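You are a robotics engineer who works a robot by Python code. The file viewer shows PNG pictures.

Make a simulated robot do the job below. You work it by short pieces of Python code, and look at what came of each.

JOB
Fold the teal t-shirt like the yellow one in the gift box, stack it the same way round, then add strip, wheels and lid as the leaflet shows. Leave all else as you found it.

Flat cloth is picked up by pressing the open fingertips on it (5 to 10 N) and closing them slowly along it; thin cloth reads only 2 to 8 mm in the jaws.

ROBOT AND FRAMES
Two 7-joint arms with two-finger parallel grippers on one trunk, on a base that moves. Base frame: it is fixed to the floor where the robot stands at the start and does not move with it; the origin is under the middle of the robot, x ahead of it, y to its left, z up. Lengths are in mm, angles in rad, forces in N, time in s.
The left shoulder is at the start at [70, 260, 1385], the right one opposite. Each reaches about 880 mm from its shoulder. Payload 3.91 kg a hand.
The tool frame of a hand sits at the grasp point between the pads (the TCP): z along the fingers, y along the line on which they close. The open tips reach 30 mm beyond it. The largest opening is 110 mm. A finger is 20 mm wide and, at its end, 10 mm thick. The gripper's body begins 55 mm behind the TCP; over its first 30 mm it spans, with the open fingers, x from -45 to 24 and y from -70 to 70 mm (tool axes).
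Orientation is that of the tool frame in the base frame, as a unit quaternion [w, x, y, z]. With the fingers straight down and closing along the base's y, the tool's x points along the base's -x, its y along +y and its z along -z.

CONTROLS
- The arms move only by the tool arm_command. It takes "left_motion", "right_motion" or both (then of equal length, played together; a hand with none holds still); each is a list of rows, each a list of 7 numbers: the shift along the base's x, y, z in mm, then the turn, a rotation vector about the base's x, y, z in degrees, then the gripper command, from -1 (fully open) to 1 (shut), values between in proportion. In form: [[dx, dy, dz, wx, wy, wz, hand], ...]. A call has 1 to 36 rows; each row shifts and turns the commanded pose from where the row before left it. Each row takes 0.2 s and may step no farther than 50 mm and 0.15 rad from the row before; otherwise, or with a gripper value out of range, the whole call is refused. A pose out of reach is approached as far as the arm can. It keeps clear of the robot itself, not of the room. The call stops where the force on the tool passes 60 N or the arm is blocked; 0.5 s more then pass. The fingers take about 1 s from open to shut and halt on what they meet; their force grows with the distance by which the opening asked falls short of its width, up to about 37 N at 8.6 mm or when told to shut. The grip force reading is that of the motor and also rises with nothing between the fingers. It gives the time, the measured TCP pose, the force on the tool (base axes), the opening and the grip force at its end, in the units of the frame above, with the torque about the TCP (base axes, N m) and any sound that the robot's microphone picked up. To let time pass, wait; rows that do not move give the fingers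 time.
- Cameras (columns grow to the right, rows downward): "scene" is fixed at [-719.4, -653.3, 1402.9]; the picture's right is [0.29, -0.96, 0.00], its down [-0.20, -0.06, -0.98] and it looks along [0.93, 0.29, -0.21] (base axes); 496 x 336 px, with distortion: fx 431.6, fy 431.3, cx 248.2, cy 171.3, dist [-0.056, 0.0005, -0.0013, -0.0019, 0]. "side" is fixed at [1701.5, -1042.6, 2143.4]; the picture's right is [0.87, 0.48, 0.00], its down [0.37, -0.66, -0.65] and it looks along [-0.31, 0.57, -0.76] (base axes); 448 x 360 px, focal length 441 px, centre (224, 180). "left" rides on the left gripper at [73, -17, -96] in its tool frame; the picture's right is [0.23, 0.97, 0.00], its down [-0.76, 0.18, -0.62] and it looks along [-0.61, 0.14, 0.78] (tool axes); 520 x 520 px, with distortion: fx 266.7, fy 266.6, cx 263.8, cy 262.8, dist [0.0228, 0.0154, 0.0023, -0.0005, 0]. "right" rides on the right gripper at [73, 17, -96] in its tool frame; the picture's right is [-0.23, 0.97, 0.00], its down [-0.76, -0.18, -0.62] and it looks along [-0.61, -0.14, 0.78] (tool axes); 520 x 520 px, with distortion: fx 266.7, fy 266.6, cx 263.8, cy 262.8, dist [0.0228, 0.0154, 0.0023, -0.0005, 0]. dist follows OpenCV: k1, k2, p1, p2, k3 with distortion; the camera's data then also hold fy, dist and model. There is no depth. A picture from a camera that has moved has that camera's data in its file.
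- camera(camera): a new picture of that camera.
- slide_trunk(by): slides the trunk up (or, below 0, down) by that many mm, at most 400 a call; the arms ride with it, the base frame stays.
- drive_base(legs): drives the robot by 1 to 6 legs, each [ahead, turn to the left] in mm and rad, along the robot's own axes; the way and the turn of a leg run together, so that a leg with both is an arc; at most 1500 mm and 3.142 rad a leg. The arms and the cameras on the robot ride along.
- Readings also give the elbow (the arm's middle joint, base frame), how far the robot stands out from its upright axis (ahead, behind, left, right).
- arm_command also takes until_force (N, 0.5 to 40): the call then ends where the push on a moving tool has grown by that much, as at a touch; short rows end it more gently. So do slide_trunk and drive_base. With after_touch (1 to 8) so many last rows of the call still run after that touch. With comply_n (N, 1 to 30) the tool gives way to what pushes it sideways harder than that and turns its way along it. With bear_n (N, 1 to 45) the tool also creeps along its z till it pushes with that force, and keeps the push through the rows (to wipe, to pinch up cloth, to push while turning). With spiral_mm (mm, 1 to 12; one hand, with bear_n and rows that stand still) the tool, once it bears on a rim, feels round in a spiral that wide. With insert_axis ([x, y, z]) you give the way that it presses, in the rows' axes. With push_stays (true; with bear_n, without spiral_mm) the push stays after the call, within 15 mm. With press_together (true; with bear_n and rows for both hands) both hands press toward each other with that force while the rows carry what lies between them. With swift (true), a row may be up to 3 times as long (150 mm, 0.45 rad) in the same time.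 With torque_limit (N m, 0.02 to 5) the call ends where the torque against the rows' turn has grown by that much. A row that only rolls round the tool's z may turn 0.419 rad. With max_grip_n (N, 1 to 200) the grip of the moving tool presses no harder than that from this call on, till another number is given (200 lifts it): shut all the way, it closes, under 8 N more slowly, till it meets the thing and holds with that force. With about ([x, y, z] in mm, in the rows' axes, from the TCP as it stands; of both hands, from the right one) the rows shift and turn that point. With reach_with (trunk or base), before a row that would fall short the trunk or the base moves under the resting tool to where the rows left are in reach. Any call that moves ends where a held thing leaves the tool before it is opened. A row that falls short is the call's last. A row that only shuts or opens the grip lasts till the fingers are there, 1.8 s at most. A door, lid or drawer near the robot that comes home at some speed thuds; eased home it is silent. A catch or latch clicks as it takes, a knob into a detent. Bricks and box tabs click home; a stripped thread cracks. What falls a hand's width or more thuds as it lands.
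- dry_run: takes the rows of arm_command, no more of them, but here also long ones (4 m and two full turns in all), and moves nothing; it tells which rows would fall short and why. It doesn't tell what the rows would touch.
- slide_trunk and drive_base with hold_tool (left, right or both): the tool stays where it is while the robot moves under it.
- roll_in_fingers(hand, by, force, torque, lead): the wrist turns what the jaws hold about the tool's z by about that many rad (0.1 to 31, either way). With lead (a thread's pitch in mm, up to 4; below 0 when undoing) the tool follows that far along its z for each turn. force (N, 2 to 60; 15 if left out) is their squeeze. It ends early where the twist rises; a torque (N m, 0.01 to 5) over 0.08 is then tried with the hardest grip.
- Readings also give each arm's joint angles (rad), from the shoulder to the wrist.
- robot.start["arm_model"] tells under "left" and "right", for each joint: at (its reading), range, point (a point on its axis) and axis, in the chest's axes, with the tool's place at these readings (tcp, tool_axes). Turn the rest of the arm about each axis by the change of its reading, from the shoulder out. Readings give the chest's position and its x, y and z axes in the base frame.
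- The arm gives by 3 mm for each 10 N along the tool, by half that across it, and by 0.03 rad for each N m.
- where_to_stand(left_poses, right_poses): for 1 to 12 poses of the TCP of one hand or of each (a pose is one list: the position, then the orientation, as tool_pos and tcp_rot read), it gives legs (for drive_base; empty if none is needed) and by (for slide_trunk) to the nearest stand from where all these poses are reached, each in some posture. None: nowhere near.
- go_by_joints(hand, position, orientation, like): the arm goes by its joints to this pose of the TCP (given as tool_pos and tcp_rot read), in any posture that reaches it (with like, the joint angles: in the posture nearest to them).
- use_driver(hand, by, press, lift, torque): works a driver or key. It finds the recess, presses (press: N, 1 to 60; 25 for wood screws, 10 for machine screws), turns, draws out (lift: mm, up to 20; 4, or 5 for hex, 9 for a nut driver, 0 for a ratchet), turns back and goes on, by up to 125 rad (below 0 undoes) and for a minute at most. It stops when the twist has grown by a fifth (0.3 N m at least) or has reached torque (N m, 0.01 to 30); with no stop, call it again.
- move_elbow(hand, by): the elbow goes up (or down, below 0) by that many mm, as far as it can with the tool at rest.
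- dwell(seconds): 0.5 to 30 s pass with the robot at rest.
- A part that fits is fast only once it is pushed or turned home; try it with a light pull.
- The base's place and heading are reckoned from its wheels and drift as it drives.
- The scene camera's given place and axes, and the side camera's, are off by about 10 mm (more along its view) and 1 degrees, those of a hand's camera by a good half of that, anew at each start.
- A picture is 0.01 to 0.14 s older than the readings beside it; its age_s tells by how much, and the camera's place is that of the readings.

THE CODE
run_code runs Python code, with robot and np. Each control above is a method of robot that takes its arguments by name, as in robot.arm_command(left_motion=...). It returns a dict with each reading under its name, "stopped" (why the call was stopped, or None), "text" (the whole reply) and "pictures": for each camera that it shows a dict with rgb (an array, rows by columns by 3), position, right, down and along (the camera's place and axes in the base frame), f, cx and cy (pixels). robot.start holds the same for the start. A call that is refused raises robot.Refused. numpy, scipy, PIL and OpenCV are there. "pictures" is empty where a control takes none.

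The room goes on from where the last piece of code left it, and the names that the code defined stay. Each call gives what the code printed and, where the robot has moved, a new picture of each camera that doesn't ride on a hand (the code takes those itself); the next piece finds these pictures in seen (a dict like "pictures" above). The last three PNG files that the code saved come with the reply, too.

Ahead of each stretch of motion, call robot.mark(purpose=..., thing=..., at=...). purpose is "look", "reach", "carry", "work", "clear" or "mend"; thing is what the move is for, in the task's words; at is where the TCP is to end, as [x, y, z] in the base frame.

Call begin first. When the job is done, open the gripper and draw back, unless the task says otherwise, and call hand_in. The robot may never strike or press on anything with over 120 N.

Request:
begin()

```text
The code runs in /workdir/runs/start0.
t: 0.0
left_tool_pos: [514.1, 118.2, 911.6]
left_tcp_rot: [0.0, -0.001, 1.0, 0.0]
left_wrist_force: [0.0, 0.0, 0.0]
left_ft_torque: [0.0, 0.0, 0.0]
left_gripper_width: 110.0
left_grip_force: 0.0
left_joint angles: [0.34, -0.103, -0.298, 1.511, 0.019, -1.866, 0.298]
left_elbow: [223.0, 212.0, 1041.0]
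right_tool_pos: [542.5, -329.8, 1010.5]
right_tcp_rot: [-0.001, 0.001, 1.0, -0.001]
right_wrist_force: [0.0, 0.0, 0.0]
right_ft_torque: [0.0, 0.0, 0.0]
right_gripper_width: 110.0
right_grip_force: 0.1
right_joint angles: [1.51, 0.688, -1.871, 1.541, -1.232, -0.038, 2.426]
right_elbow: [380.0, -478.0, 1357.0]
trunk travel left (down, up): [-895.0, 45.0]
robot x, y, heading: [-0.9, 1.1, -0.002]
stands out: [600.0, 280.0, 320.0, 560.0]
chest position: [0.2, -0.2, 1384.9]
chest axes: [[1.0, 0.0, -0.0002], [0.0, 1.0, 0.0001], [0.0002, -0.0001, 1.0]]
at 0 s; pictures: scene, side
```

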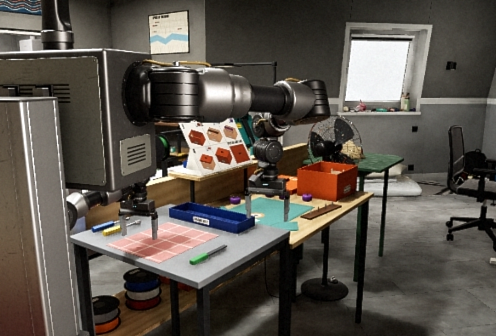

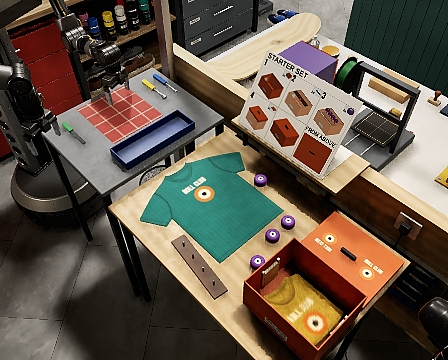

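```python
from PIL import Image
import cv2, os
print(robot.start.keys())
for k,v in robot.start.items():
    if k not in('pictures','text'): print(k, v)
P=robot.start['pictures']
for k,p in P.items():
    print(k,{a:b for a,b in p.items() if a!='rgb'})
def up(rgb,box,s,name):
    im=Image.fromarray(rgb).crop(box); im=im.resize((int(im.width*s),int(im.height*s)),Image.LANCZOS); im.save(name)
up(P['side']['rgb'],(90,130,430,360),4,'a.png')
up(P['side']['rgb'],(230,40,380,190),7,'b.png')
up(P['scene']['rgb'],(150,100,400,260),5,'c.png')
```

```text
dict_keys(['stopped', 'text', 't', 'left_tool_pos', 'left_tcp_rot', 'left_wrist_force', 'left_ft_torque', 'left_gripper_width', 'left_grip_force', 'left_joint angles', 'left_elbow', 'right_tool_pos', 'right_tcp_rot', 'right_wrist_force', 'right_ft_torque', 'right_gripper_width', 'right_grip_force', 'right_joint angles', 'right_elbow', 'trunk travel left (down, up)', 'robot x, y, heading', 'stands out', 'chest position', 'chest axes', 'pictures', 'arm_model'])
stopped None
t 0.0
left_tool_pos [514.1, 118.2, 911.6]
left_tcp_rot [0.0, -0.001, 1.0, 0.0]
left_wrist_force [0.0, 0.0, 0.0]
left_ft_torque [0.0, 0.0, 0.0]
left_gripper_width 110.0
left_grip_force 0.0
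left_joint angles [0.34, -0.103, -0.298, 1.511, 0.019, -1.866, 0.298]
left_elbow [223.0, 212.0, 1041.0]
right_tool_pos [542.5, -329.8, 1010.5]
right_tcp_rot [-0.001, 0.001, 1.0, -0.001]
right_wrist_force [0.0, 0.0, 0.0]
right_ft_torque [0.0, 0.0, 0.0]
right_gripper_width 110.0
right_grip_force 0.1
right_joint angles [1.51, 0.688, -1.871, 1.541, -1.232, -0.038, 2.426]
right_elbow [380.0, -478.0, 1357.0]
trunk travel left (down, up) [-895.0, 45.0]
robot x, y, heading [-0.9, 1.1, -0.002]
stands out [600.0, 280.0, 320.0, 560.0]
chest position [0.2, -0.2, 1384.9]
chest axes [[1.0, 0.0, -0.0002], [0.0, 1.0, 0.0001], [0.0002, -0.0001, 1.0]]
arm_model {'left': {'at': [0.34069, -0.1035, -0.29845, 1.51163, 0.0199, -1.86663, 0.29775], 'range': [[-1.15192, 2.96706], [-0.40143, 2.56563], [-2.56563, 2.56563], [0.03491, 2.51327], [-1.46608, 1.46608], [-2.00713, 2.00713], [-3.00197, 3.00197]], 'point': [[69.8, 188.0, 0.1], [69.8, 260.4, 0.0], [107.5, 248.6, -106.4], [223.2, 212.1, -343.9], [442.7, 140.3, -305.7], [513.7, 118.6, -283.1], [513.7, 118.6, -338.1]], 'axis': [[0.0, -1.0, 0.0001], [0.9425, 0.0, 0.3343], [-0.3325, 0.1035, 0.9374], [-0.3102, -0.9507, -0.0051], [-0.2792, 0.086, 0.9564], [-0.2921, -0.9564, 0.0007], [-0.0004, 0.0009, 1.0]], 'slides': [False, False, False, False, False, False, False], 'tcp': [513.7, 118.5, -473.1], 'tool_axes': [[-1.0, -0.0013, -0.0004], [-0.0013, 1.0, -0.0009], [0.0004, -0.0009, -1.0]]}, 'right': {'at': [1.50936, 0.68836, -1.87082, 1.5413, -1.2322, -0.03752, 2.42583], 'range': [[-1.15192, 2.96706], [-0.40143, 2.56563], [-2.56563, 2.56563], [0.03491, 2.51327], [-1.46608, 1.46608], [-2.00713, 2.00713], [-3.00197, 3.00197]], 'point': [[69.8, -187.6, 0.1], [69.8, -259.9, 0.1], [157.3, -332.1, -5.2], [379.7, -477.4, -28.0], [544.6, -331.0, -106.6], [542.4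, -329.2, -184.1], [542.3, -329.3, -239.1]], 'axis': [[0.0, -1.0, 0.0001], [-0.0612, -0.0001, -0.9981], [0.7709, -0.6352, -0.0472], [0.2459, 0.2284, 0.942], [0.7532, -0.6568, -0.0373], [0.6572, 0.7537, -0.0016], [-0.0009, -0.0014, -1.0]], 'slides': [False, False, False, False, False, False, False], 'tcp': [542.2, -329.5, -374.1], 'tool_axes': [[-1.0, 0.0013, 0.0009], [0.0013, 1.0, -0.0014], [-0.0009, -0.0014, -1.0]]}}
scene {'position': array([-719.4, -653.3, 1402.9]), 'right': array([ 0.2944, -0.9557,  0.    ]), 'down': array([-0.2028, -0.0625, -0.9772]), 'along': array([ 0.9339,  0.2877, -0.2122]), 'f': 431.6, 'cx': 248.2, 'cy': 171.3, 'fy': 431.3, 'dist': array([-0.056 ,  0.0005, -0.0013, -0.0019,  0.    ]), 'model': 'radial', 'age_s': 0.034}
right {'position': array([ 470.2, -312.6, 1105.8]), 'right': array([ 0.2289,  0.9734, -0.0015]), 'down': array([ 0.7624, -0.1783,  0.6221]), 'along': array([ 0.6053, -0.1436, -0.7829]), 'f': 266.7, 'cx': 263.8, 'cy': 262.8, 'fy': 266.6, 'dist': array([ 0.0228,  0.0154,  0.0023, -0.0005,  0.    ]), 'model': 'radial', 'age_s': 0.047}
left {'position': array([ 441.5,  101.5, 1007.8]), 'right': array([-2.281e-01,  9.737e-01, -3.000e-04]), 'down': array([0.7617, 0.1786, 0.6227]), 'along': array([ 0.6064,  0.1418, -0.7824]), 'f': 266.7, 'cx': 263.8, 'cy': 262.8, 'fy': 266.6, 'dist': array([ 0.0228,  0.0154,  0.0023, -0.0005,  0.    ]), 'model': 'radial', 'age_s': 0.021}
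side {'position': array([ 1701.5, -1042.6,  2143.4]), 'right': array([0.8748, 0.4845, 0.    ]), 'down': array([ 0.3682, -0.6648, -0.65  ]), 'along': array([-0.3149,  0.5686, -0.76  ]), 'f': 441.3, 'cx': 224.0, 'cy': 180.0, 'age_s': 0.021}
at 0 s; pictures: a.png, b.png, c.png
```

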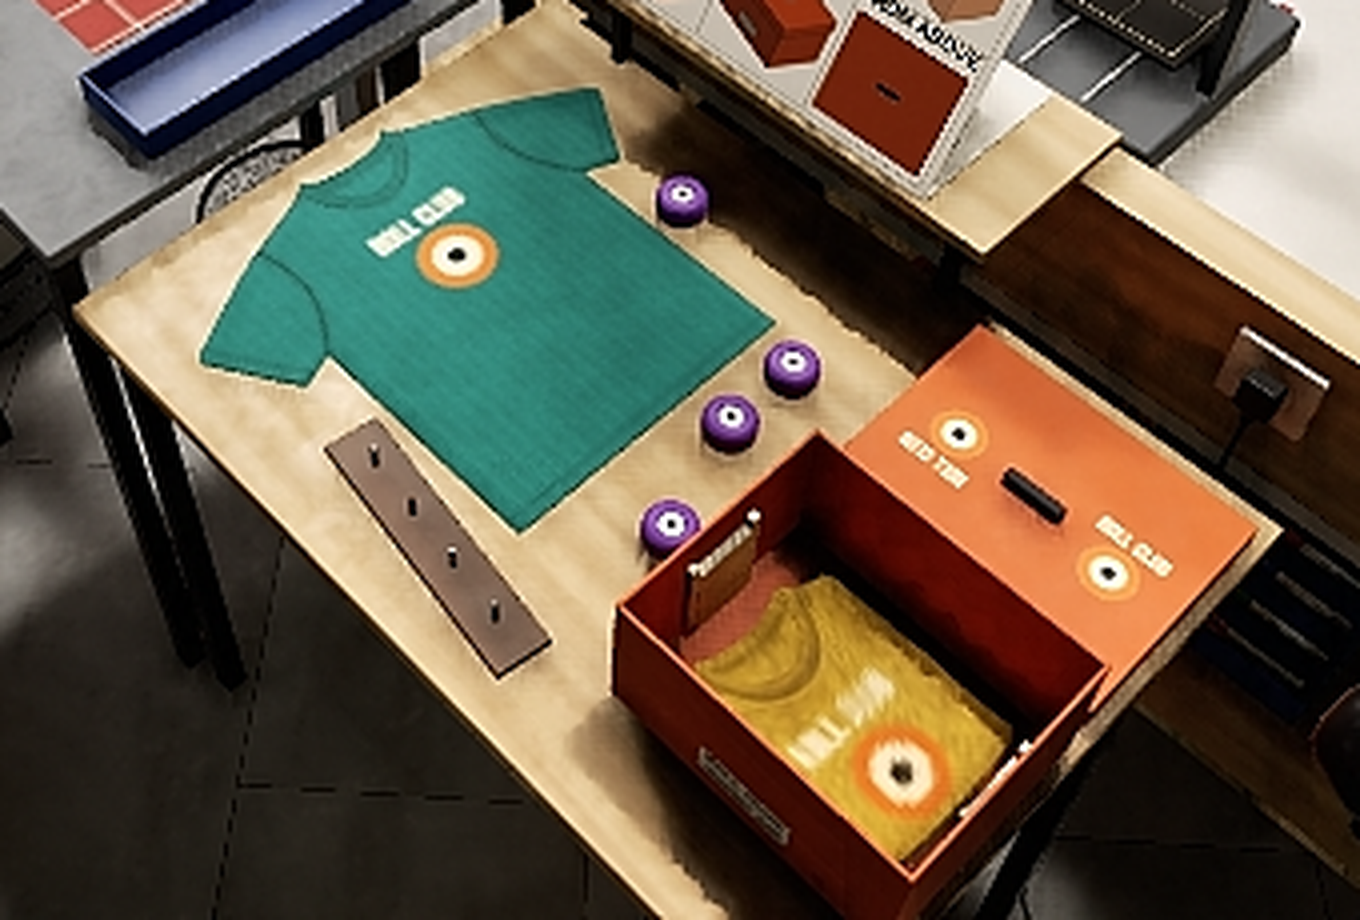

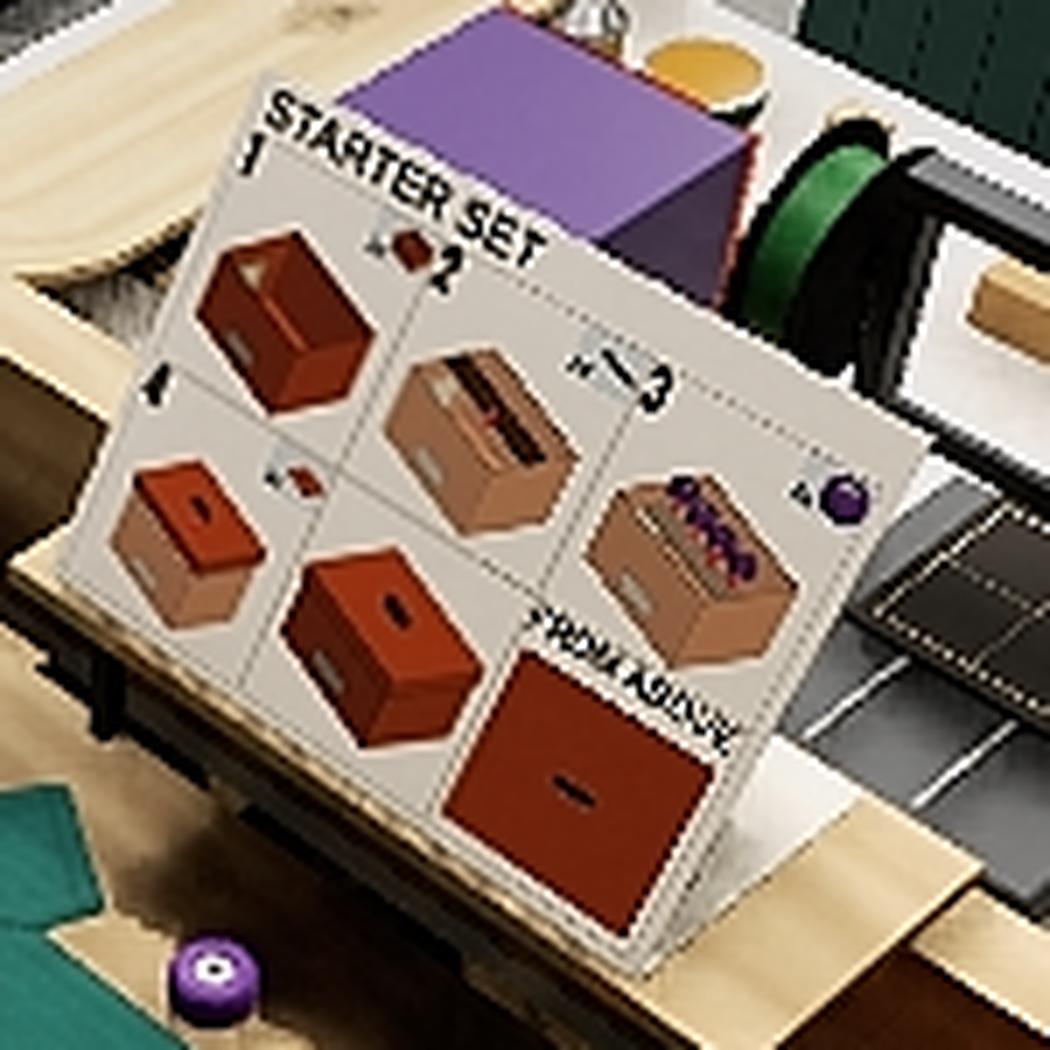

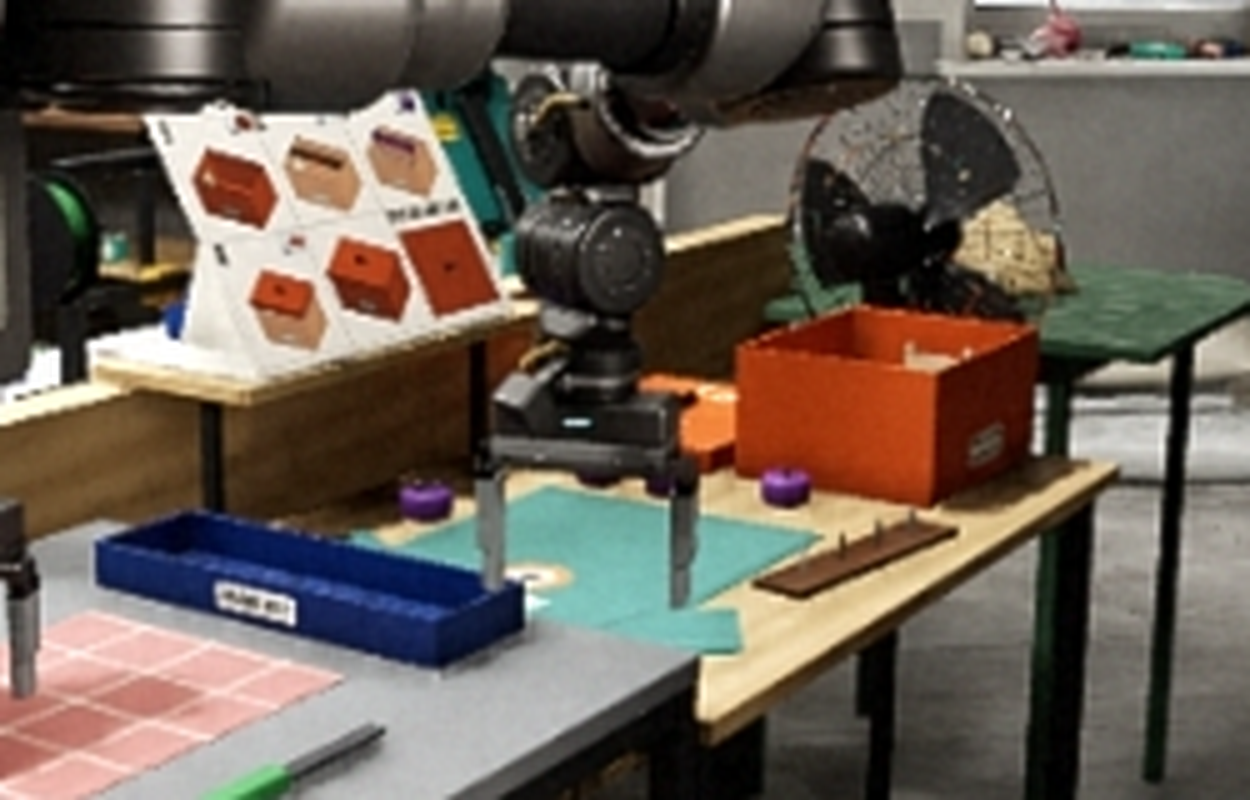

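```python
def Kof(p): return np.array([[p['f'],0,p['cx']],[0,p.get('fy',p['f']),p['cy']],[0,0,1.]])
def Rof(p): return np.array([p['right'],p['down'],p['along']],float)
def ray(p,u,v):
    d=p.get('dist',None)
    x=cv2.undistortPoints(np.array([[[u,v]]],float),Kof(p),None if d is None else np.array(d,float))[0,0]
    r=Rof(p).T@np.array([x[0],x[1],1.]); return r/np.linalg.norm(r)
def onz(p,u,v,z):
    r=ray(p,u,v); o=np.array(p['position'],float); return o+r*(z-o[2])/r[2]
def proj(p,X):
    X=np.atleast_2d(np.array(X,float)); c=(X-np.array(p['position']))@Rof(p).T
    d=p.get('dist',None)
    return cv2.projectPoints(c,np.zeros(3),np.zeros(3),Kof(p),np.zeros(5) if d is None else np.array(d,float))[0][:,0]
def tri(obs):
    A=np.zeros((3,3));b=np.zeros(3)
    for p,u,v in obs:
        r=ray(p,u,v);M=np.eye(3)-np.outer(r,r);A+=M;b+=M@np.array(p['position'],float)
    X=np.linalg.solve(A,b)
    return X.round(1),[round(float(np.linalg.norm(proj(p,X)[0]-[u,v])),1) for p,u,v in obs]
np.set_printoptions(suppress=True,precision=3,linewidth=150)
S=P['side'];C=P['scene']
def a_(x,y): return (S,90+x/4-0.5,130+y/4-0.5)
def c_(x,y): return (C,150+x/5-0.5,100+y/5-0.5)
for n,a,c in [('table near corner',(75,312),(700,722)),('box corner top -x-y',(618,605),(937,375)),('box +x-y',(910,878),(1037,328)),('box -x+y',(820,432),(738,347)),('box+x+y',(1107,668),(862,307)),('hem -y',(520,532),(822,538)),('hem +y',(776,322),(548,487)),('wheel1',(682,195),(426,487)),('wheel4',(671,524),(786,475)),('sleeve',(200,360),(745,650)),('strip',(326,447),(805,592)),('strip2',(500,677),(957,530)),('grey corner',(50,262),(698,655))]:
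    print(n,tri([a_(*a),c_(*c)]))
Image.fromarray(np.hstack([P['left']['rgb'],P['right']['rgb']])).save('a.png')
up(S['rgb'],(0,0,448,360),3,'b.png')
up(C['rgb'],(0,0,496,336),3,'c.png')
```

```text
table near corner (array([ 810.5, -353.3,  778.2]), [1.6, 1.6])
box corner top -x-y (array([1445.2, -455.6,  925. ]), [0.5, 0.3])
box +x-y (array([1714.1, -540.8,  926.1]), [0.1, 0.0])
box -x+y (array([1518.3, -237.4,  925.7]), [0.3, 0.2])
box+x+y (array([1785.3, -331.3,  927.7]), [1.6, 0.8])
hem -y (array([1308.3, -365.3,  784.2]), [0.1, 0.0])
hem +y (array([1412. ,  -53.9,  785.6]), [1.1, 0.8])
wheel1 (array([1271.1,   30.8,  813.2]), [0.1, 0.1])
wheel4 (array([1426. , -309.3,  812.6]), [0.1, 0.1])
sleeve (array([ 957.7, -354.2,  789.2]), [0.2, 0.1])
strip (array([1115.3, -378.7,  791.8]), [0.2, 0.2])
strip2 (array([1361.2, -491.7,  787.6]), [0.2, 0.2])
grey corner (array([ 793.1, -351.6,  839.8]), [1.0, 1.0])
at 0 s; pictures: a.png, b.png, c.png
```

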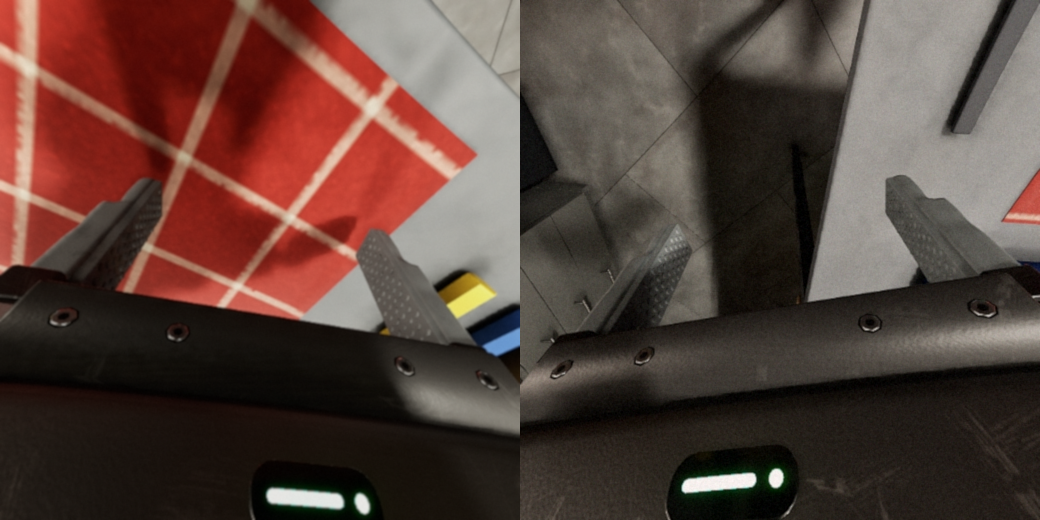

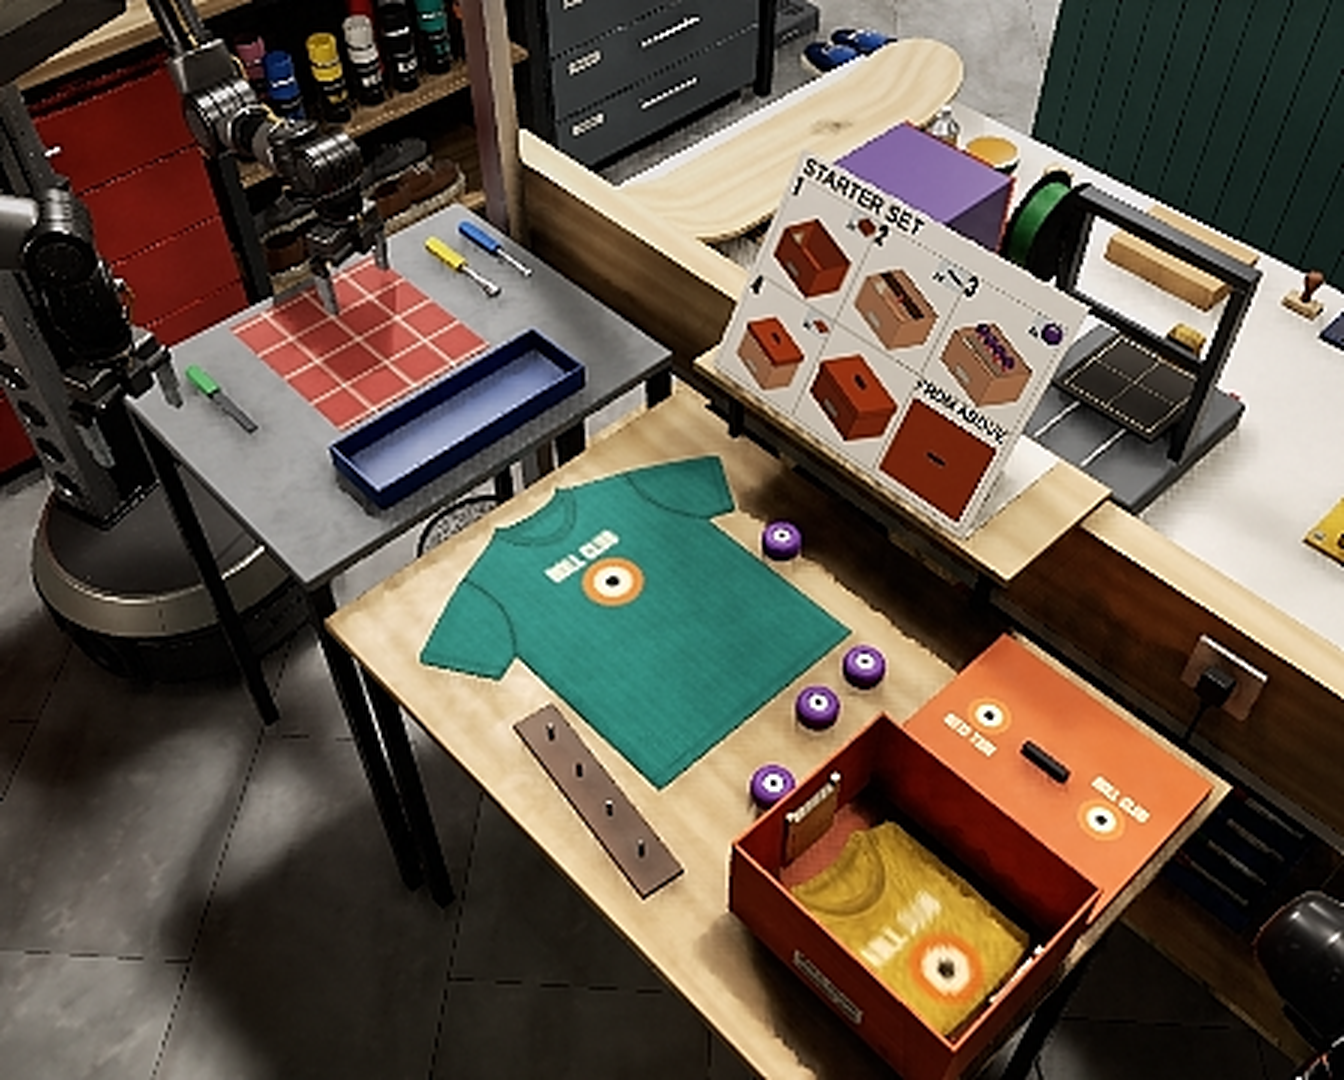

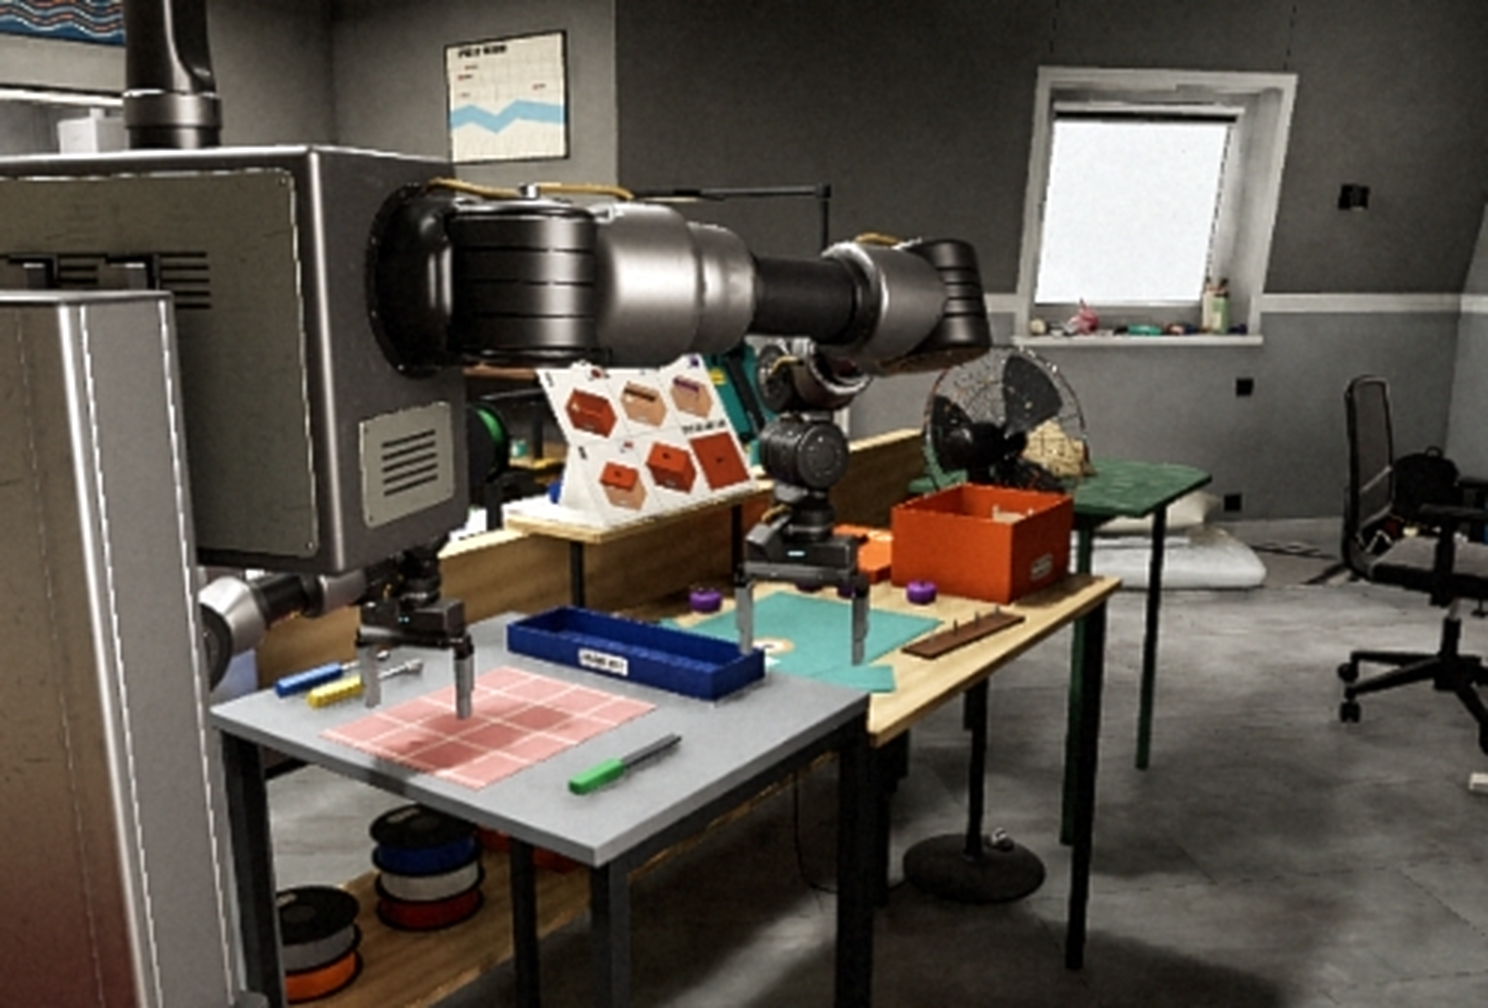

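```python
def ortho(p,z,x0,x1,y0,y1,s=1.0,name=None,grid=100,o=np.zeros(2),ang=0.):
    # picture: columns = local x, rows = -local y
    xs=np.arange(x0,x1,1/s);ys=np.arange(y1,y0,-1/s)
    X,Y=np.meshgrid(xs,ys);c,sn=np.cos(ang),np.sin(ang)
    W=np.stack([o[0]+c*X-sn*Y,o[1]+sn*X+c*Y,np.full_like(X,z)],-1).reshape(-1,3)
    cc=(W-np.array(p['position']))@Rof(p).T
    x=cc[:,0]/cc[:,2];y=cc[:,1]/cc[:,2];d=p.get('dist',None)
    bad=(cc[:,2]<=1)|(x*x+y*y>2.5)
    if d is not None:
        r2=x*x+y*y;k=1+d[0]*r2+d[1]*r2*r2
        x,y=x*k+2*d[2]*x*y+d[3]*(r2+2*x*x),y*k+d[2]*(r2+2*y*y)+2*d[3]*x*y
    u=p['f']*x+p['cx'];v=p.get('fy',p['f'])*y+p['cy'];u[bad]=-99
    im=cv2.remap(p['rgb'],u.reshape(X.shape).astype('f4'),v.reshape(X.shape).astype('f4'),cv2.INTER_CUBIC)
    if grid:
        ov=im.copy()
        for gx in range(int(np.ceil(x0/grid))*grid,int(x1),grid):
            u=int((gx-x0)*s);cv2.line(ov,(u,0),(u,im.shape[0]),(255,255,255),1)
        for gy in range(int(np.ceil(y0/grid))*grid,int(y1),grid):
            v=int((y1-gy)*s);cv2.line(ov,(0,v),(im.shape[1],v),(255,255,255),1)
        im=cv2.addWeighted(ov,.3,im,.7,0)
        for gx in range(int(np.ceil(x0/grid))*grid,int(x1),grid):
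            cv2.putText(im,str(gx),(int((gx-x0)*s)+2,12),0,.4,(255,255,0),1)
        for gy in range(int(np.ceil(y0/grid))*grid,int(y1),grid):
            cv2.putText(im,str(gy),(2,int((y1-gy)*s)-2),0,.4,(255,255,0),1)
    if name: Image.fromarray(im).save(name)
    return im
ortho(S,785,700,2000,-750,350,1.0,'a.png')
ortho(S,0,-600,2200,-1600,800,.45,'b.png',200)
ortho(C,0,-600,3400,-2000,800,.35,'c.png',200)
for n,a in [('t1',(75,312)),('t2',(1282,530)),('t3',(665,918)),('t4',(545,8))]:
    print(n,onz(*a_(*a),785))
for uv in [(128,400),(308,587),(670,355),(458,205)]: print(onz(S,uv[0]/3,uv[1]/3,840))
for uv in [(212,708),(600,850),(866,692)]: print(onz(C,uv[0]/3,uv[1]/3,840))
for uv in [(270,722),(412,885),(447,903)]: print('leg',onz(S,uv[0]/3,uv[1]/3,0))
for uv in [(1075,968),(975,870),(1142,768),(1350,720),(1480,790)]: print('leg',onz(C,uv[0]/3,uv[1]/3,0))
```

```text
t1 [ 816.706 -363.674  785.   ]
t2 [1890.011  -41.237  785.   ]
t3 [1565.333 -599.641  785.   ]
t4 [1007.276  227.066  785.   ]
[ 356.553 -213.311  840.   ]
[ 798.778 -357.195  840.   ]
[985.351 244.432 840.   ]
[498.885 398.644 840.   ]
[500.066 400.47  840.   ]
[ 301.912 -197.45   840.   ]
[ 794.852 -346.403  840.   ]
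leg [ 364.232 -209.598    0.   ]
leg [ 800.329 -350.247    0.   ]
leg [ 873.089 -348.156    0.   ]
leg [1631.096 -607.951    0.   ]
leg [1981.467 -366.478    0.   ]
leg [2683.363 -725.909    0.   ]
leg [ 3219.783 -1323.73      0.   ]
leg [ 2771.189 -1584.696     0.   ]
at 0 s; pictures: a.png, b.png, c.png
```

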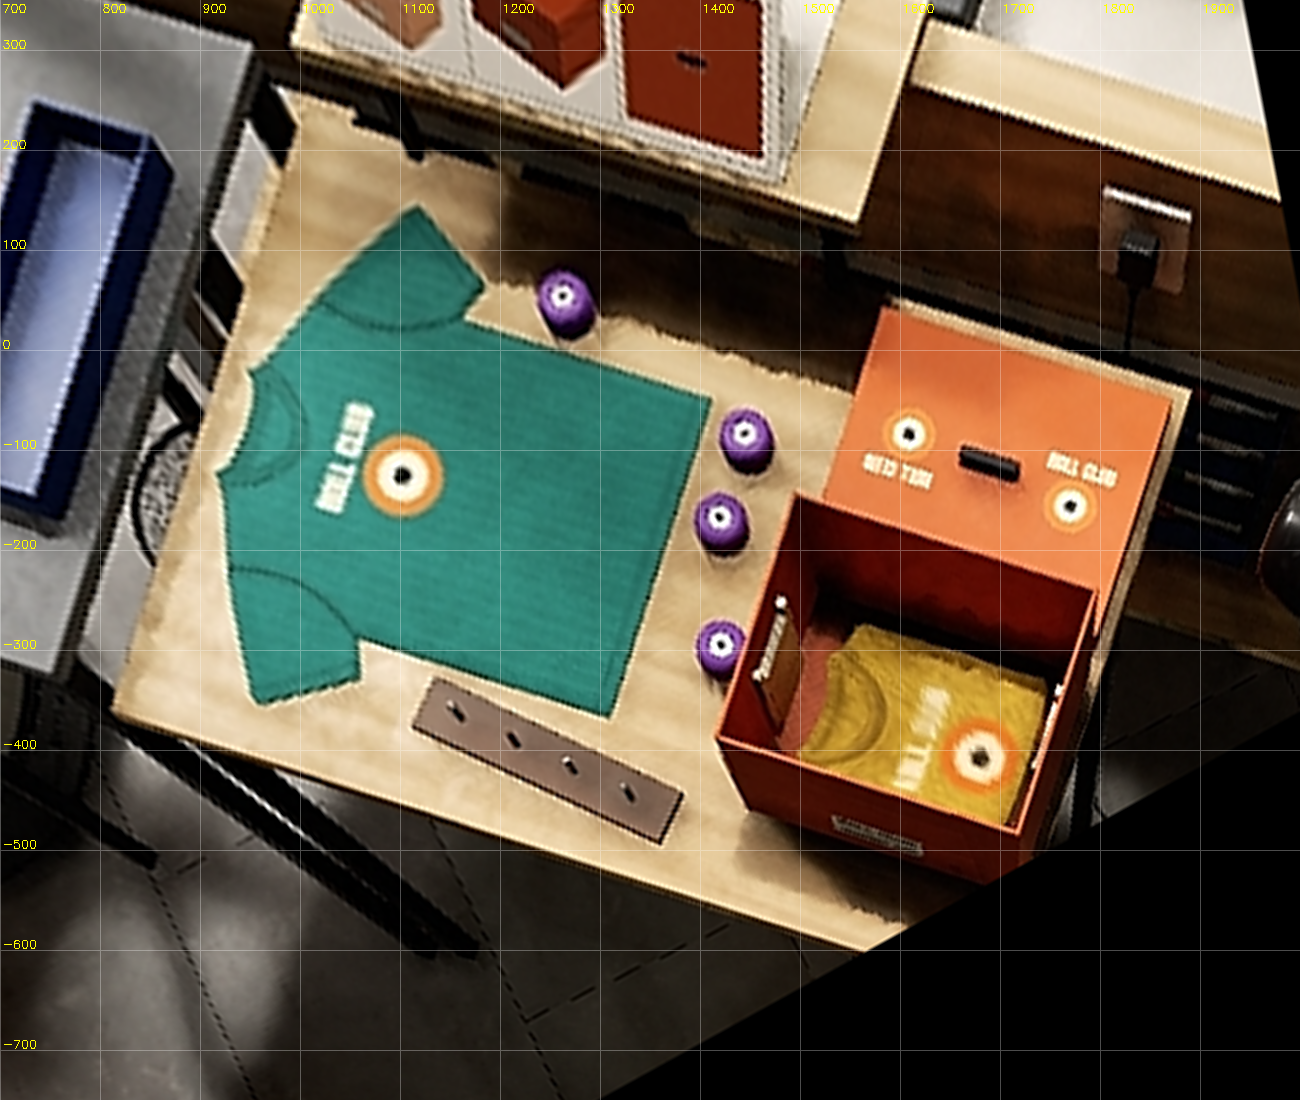

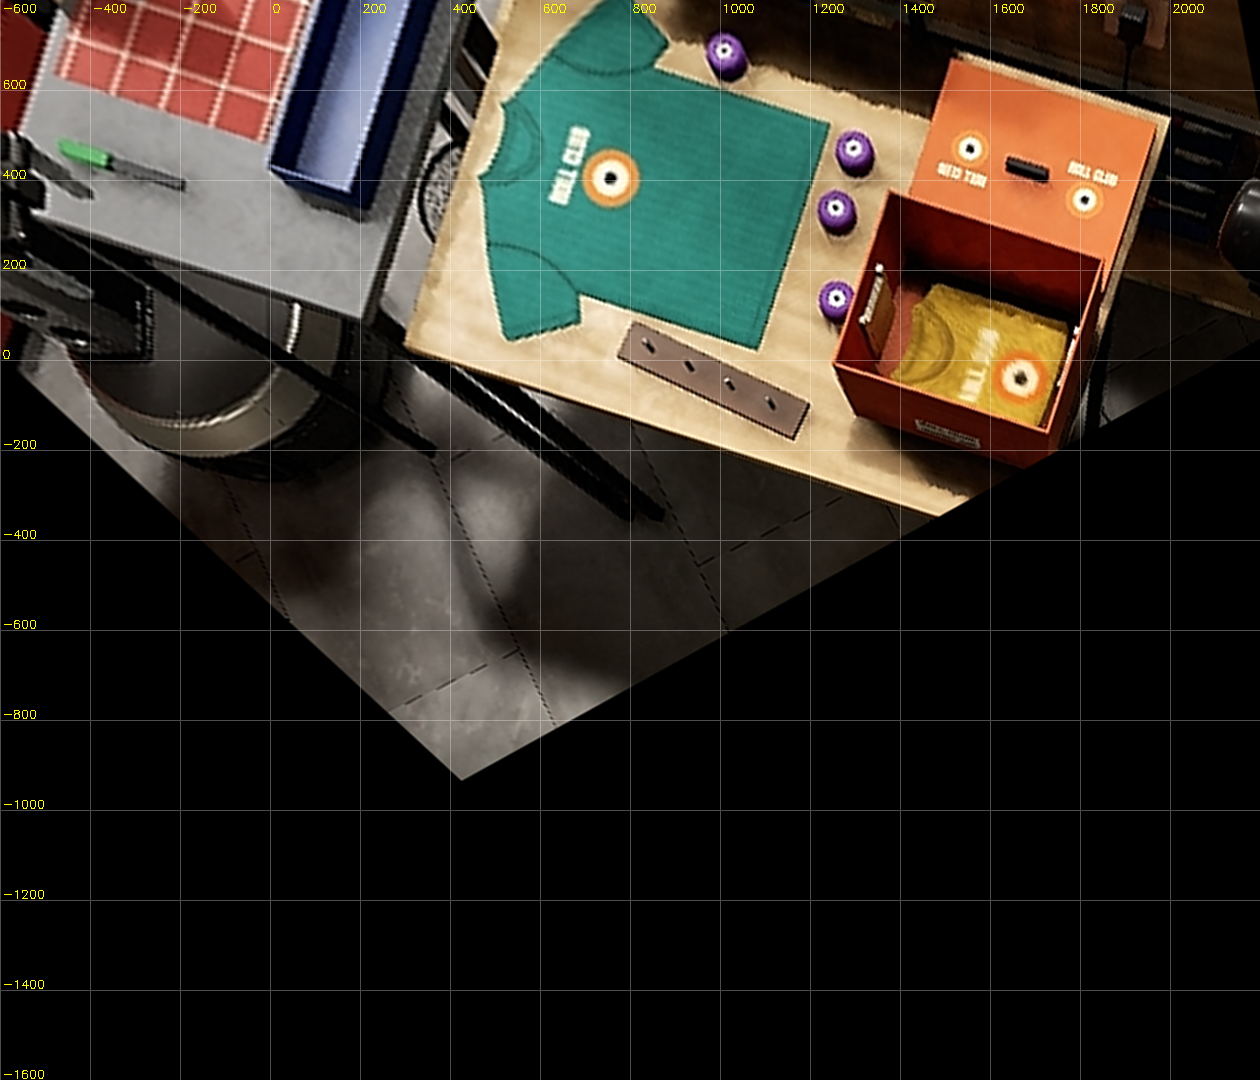

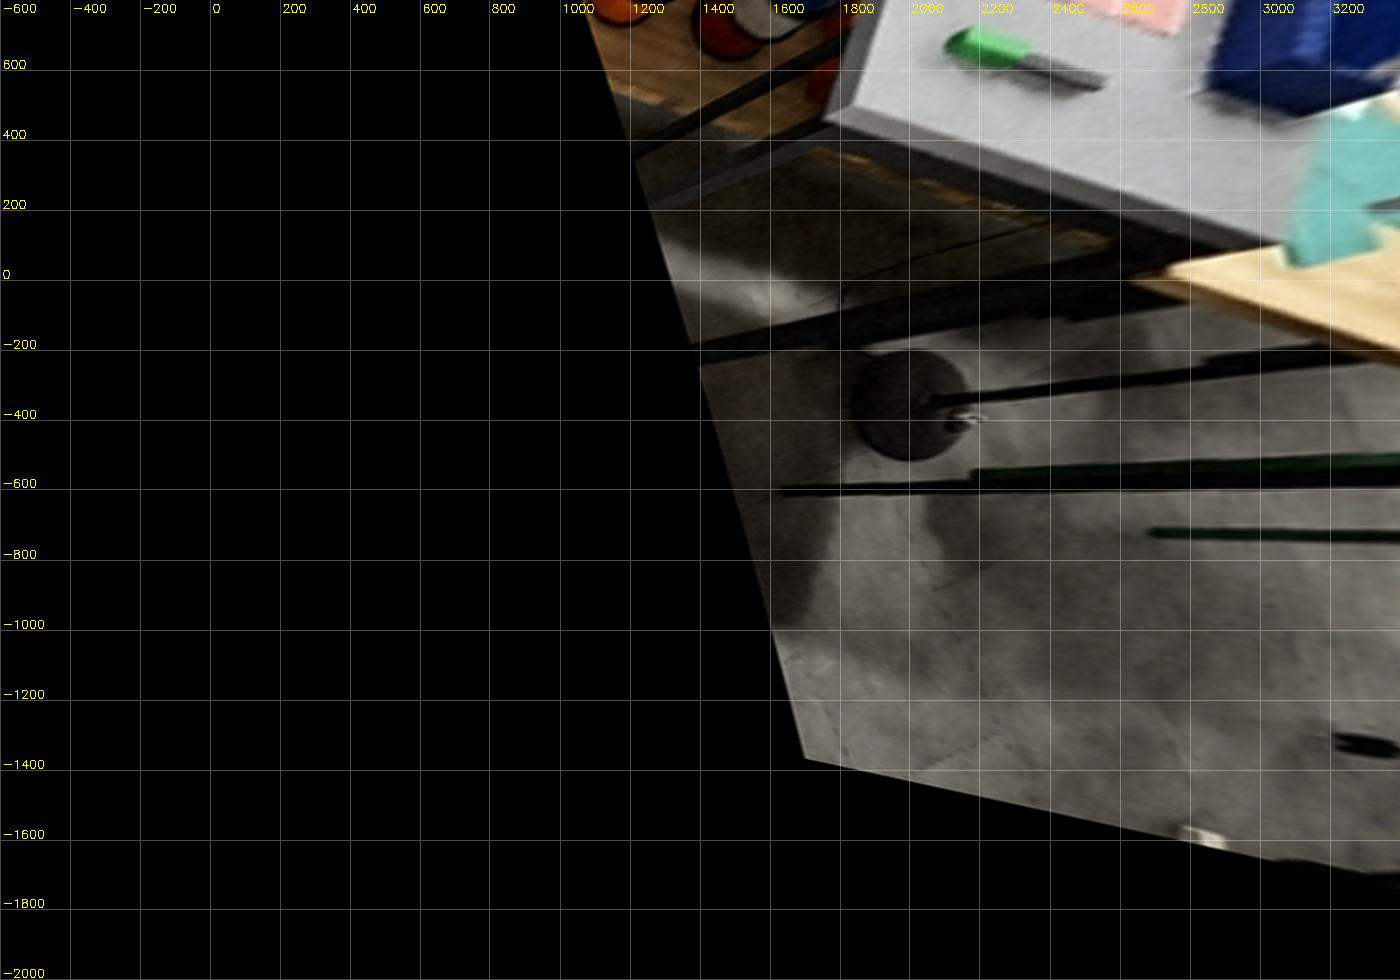

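```python
TA=np.radians(-17.6);TO=np.array([815.,-362.])
ortho(S,785,-100,1000,-80,700,1.3,'a.png',50,TO,TA)
ortho(P['right'],0,-1200,2200,-2400,400,.35,'b.png',200)
def toT(X):
    c,s=np.cos(TA),np.sin(TA);d=np.array(X[:2])-TO
    return np.array([c*d[0]+s*d[1],-s*d[0]+c*d[1]]+list(X[2:]))
def b_(x,y): return (S,230+x/7-0.5,40+y/7-0.5)
for n,a,c in [('leaflet TL',(268,72),(145,118)),('leaflet BR',(640,978),(510,315)),('leaflet BL',(55,580),(250,388)),('shelf FL',(10,560),(245,392))]:
    X,e=tri([b_(*a),c_(*c)]);print(n,toT(X),e)
print(toT([0,0]))
up(S['rgb'],(250,255,360,350),10,'c.png')
```

```text
leaflet TL [ 127.866  714.089 1202.3  ] [3.9, 2.9]
leaflet BR [546.114 570.325 949.7  ] [1.0, 0.6]
leaflet BL [121.164 573.166 944.9  ] [0.1, 0.1]
shelf FL [ 96.684 560.05  949.3  ] [0.5, 0.4]
[-886.308   98.624]
at 0 s; pictures: a.png, b.png, c.png
```

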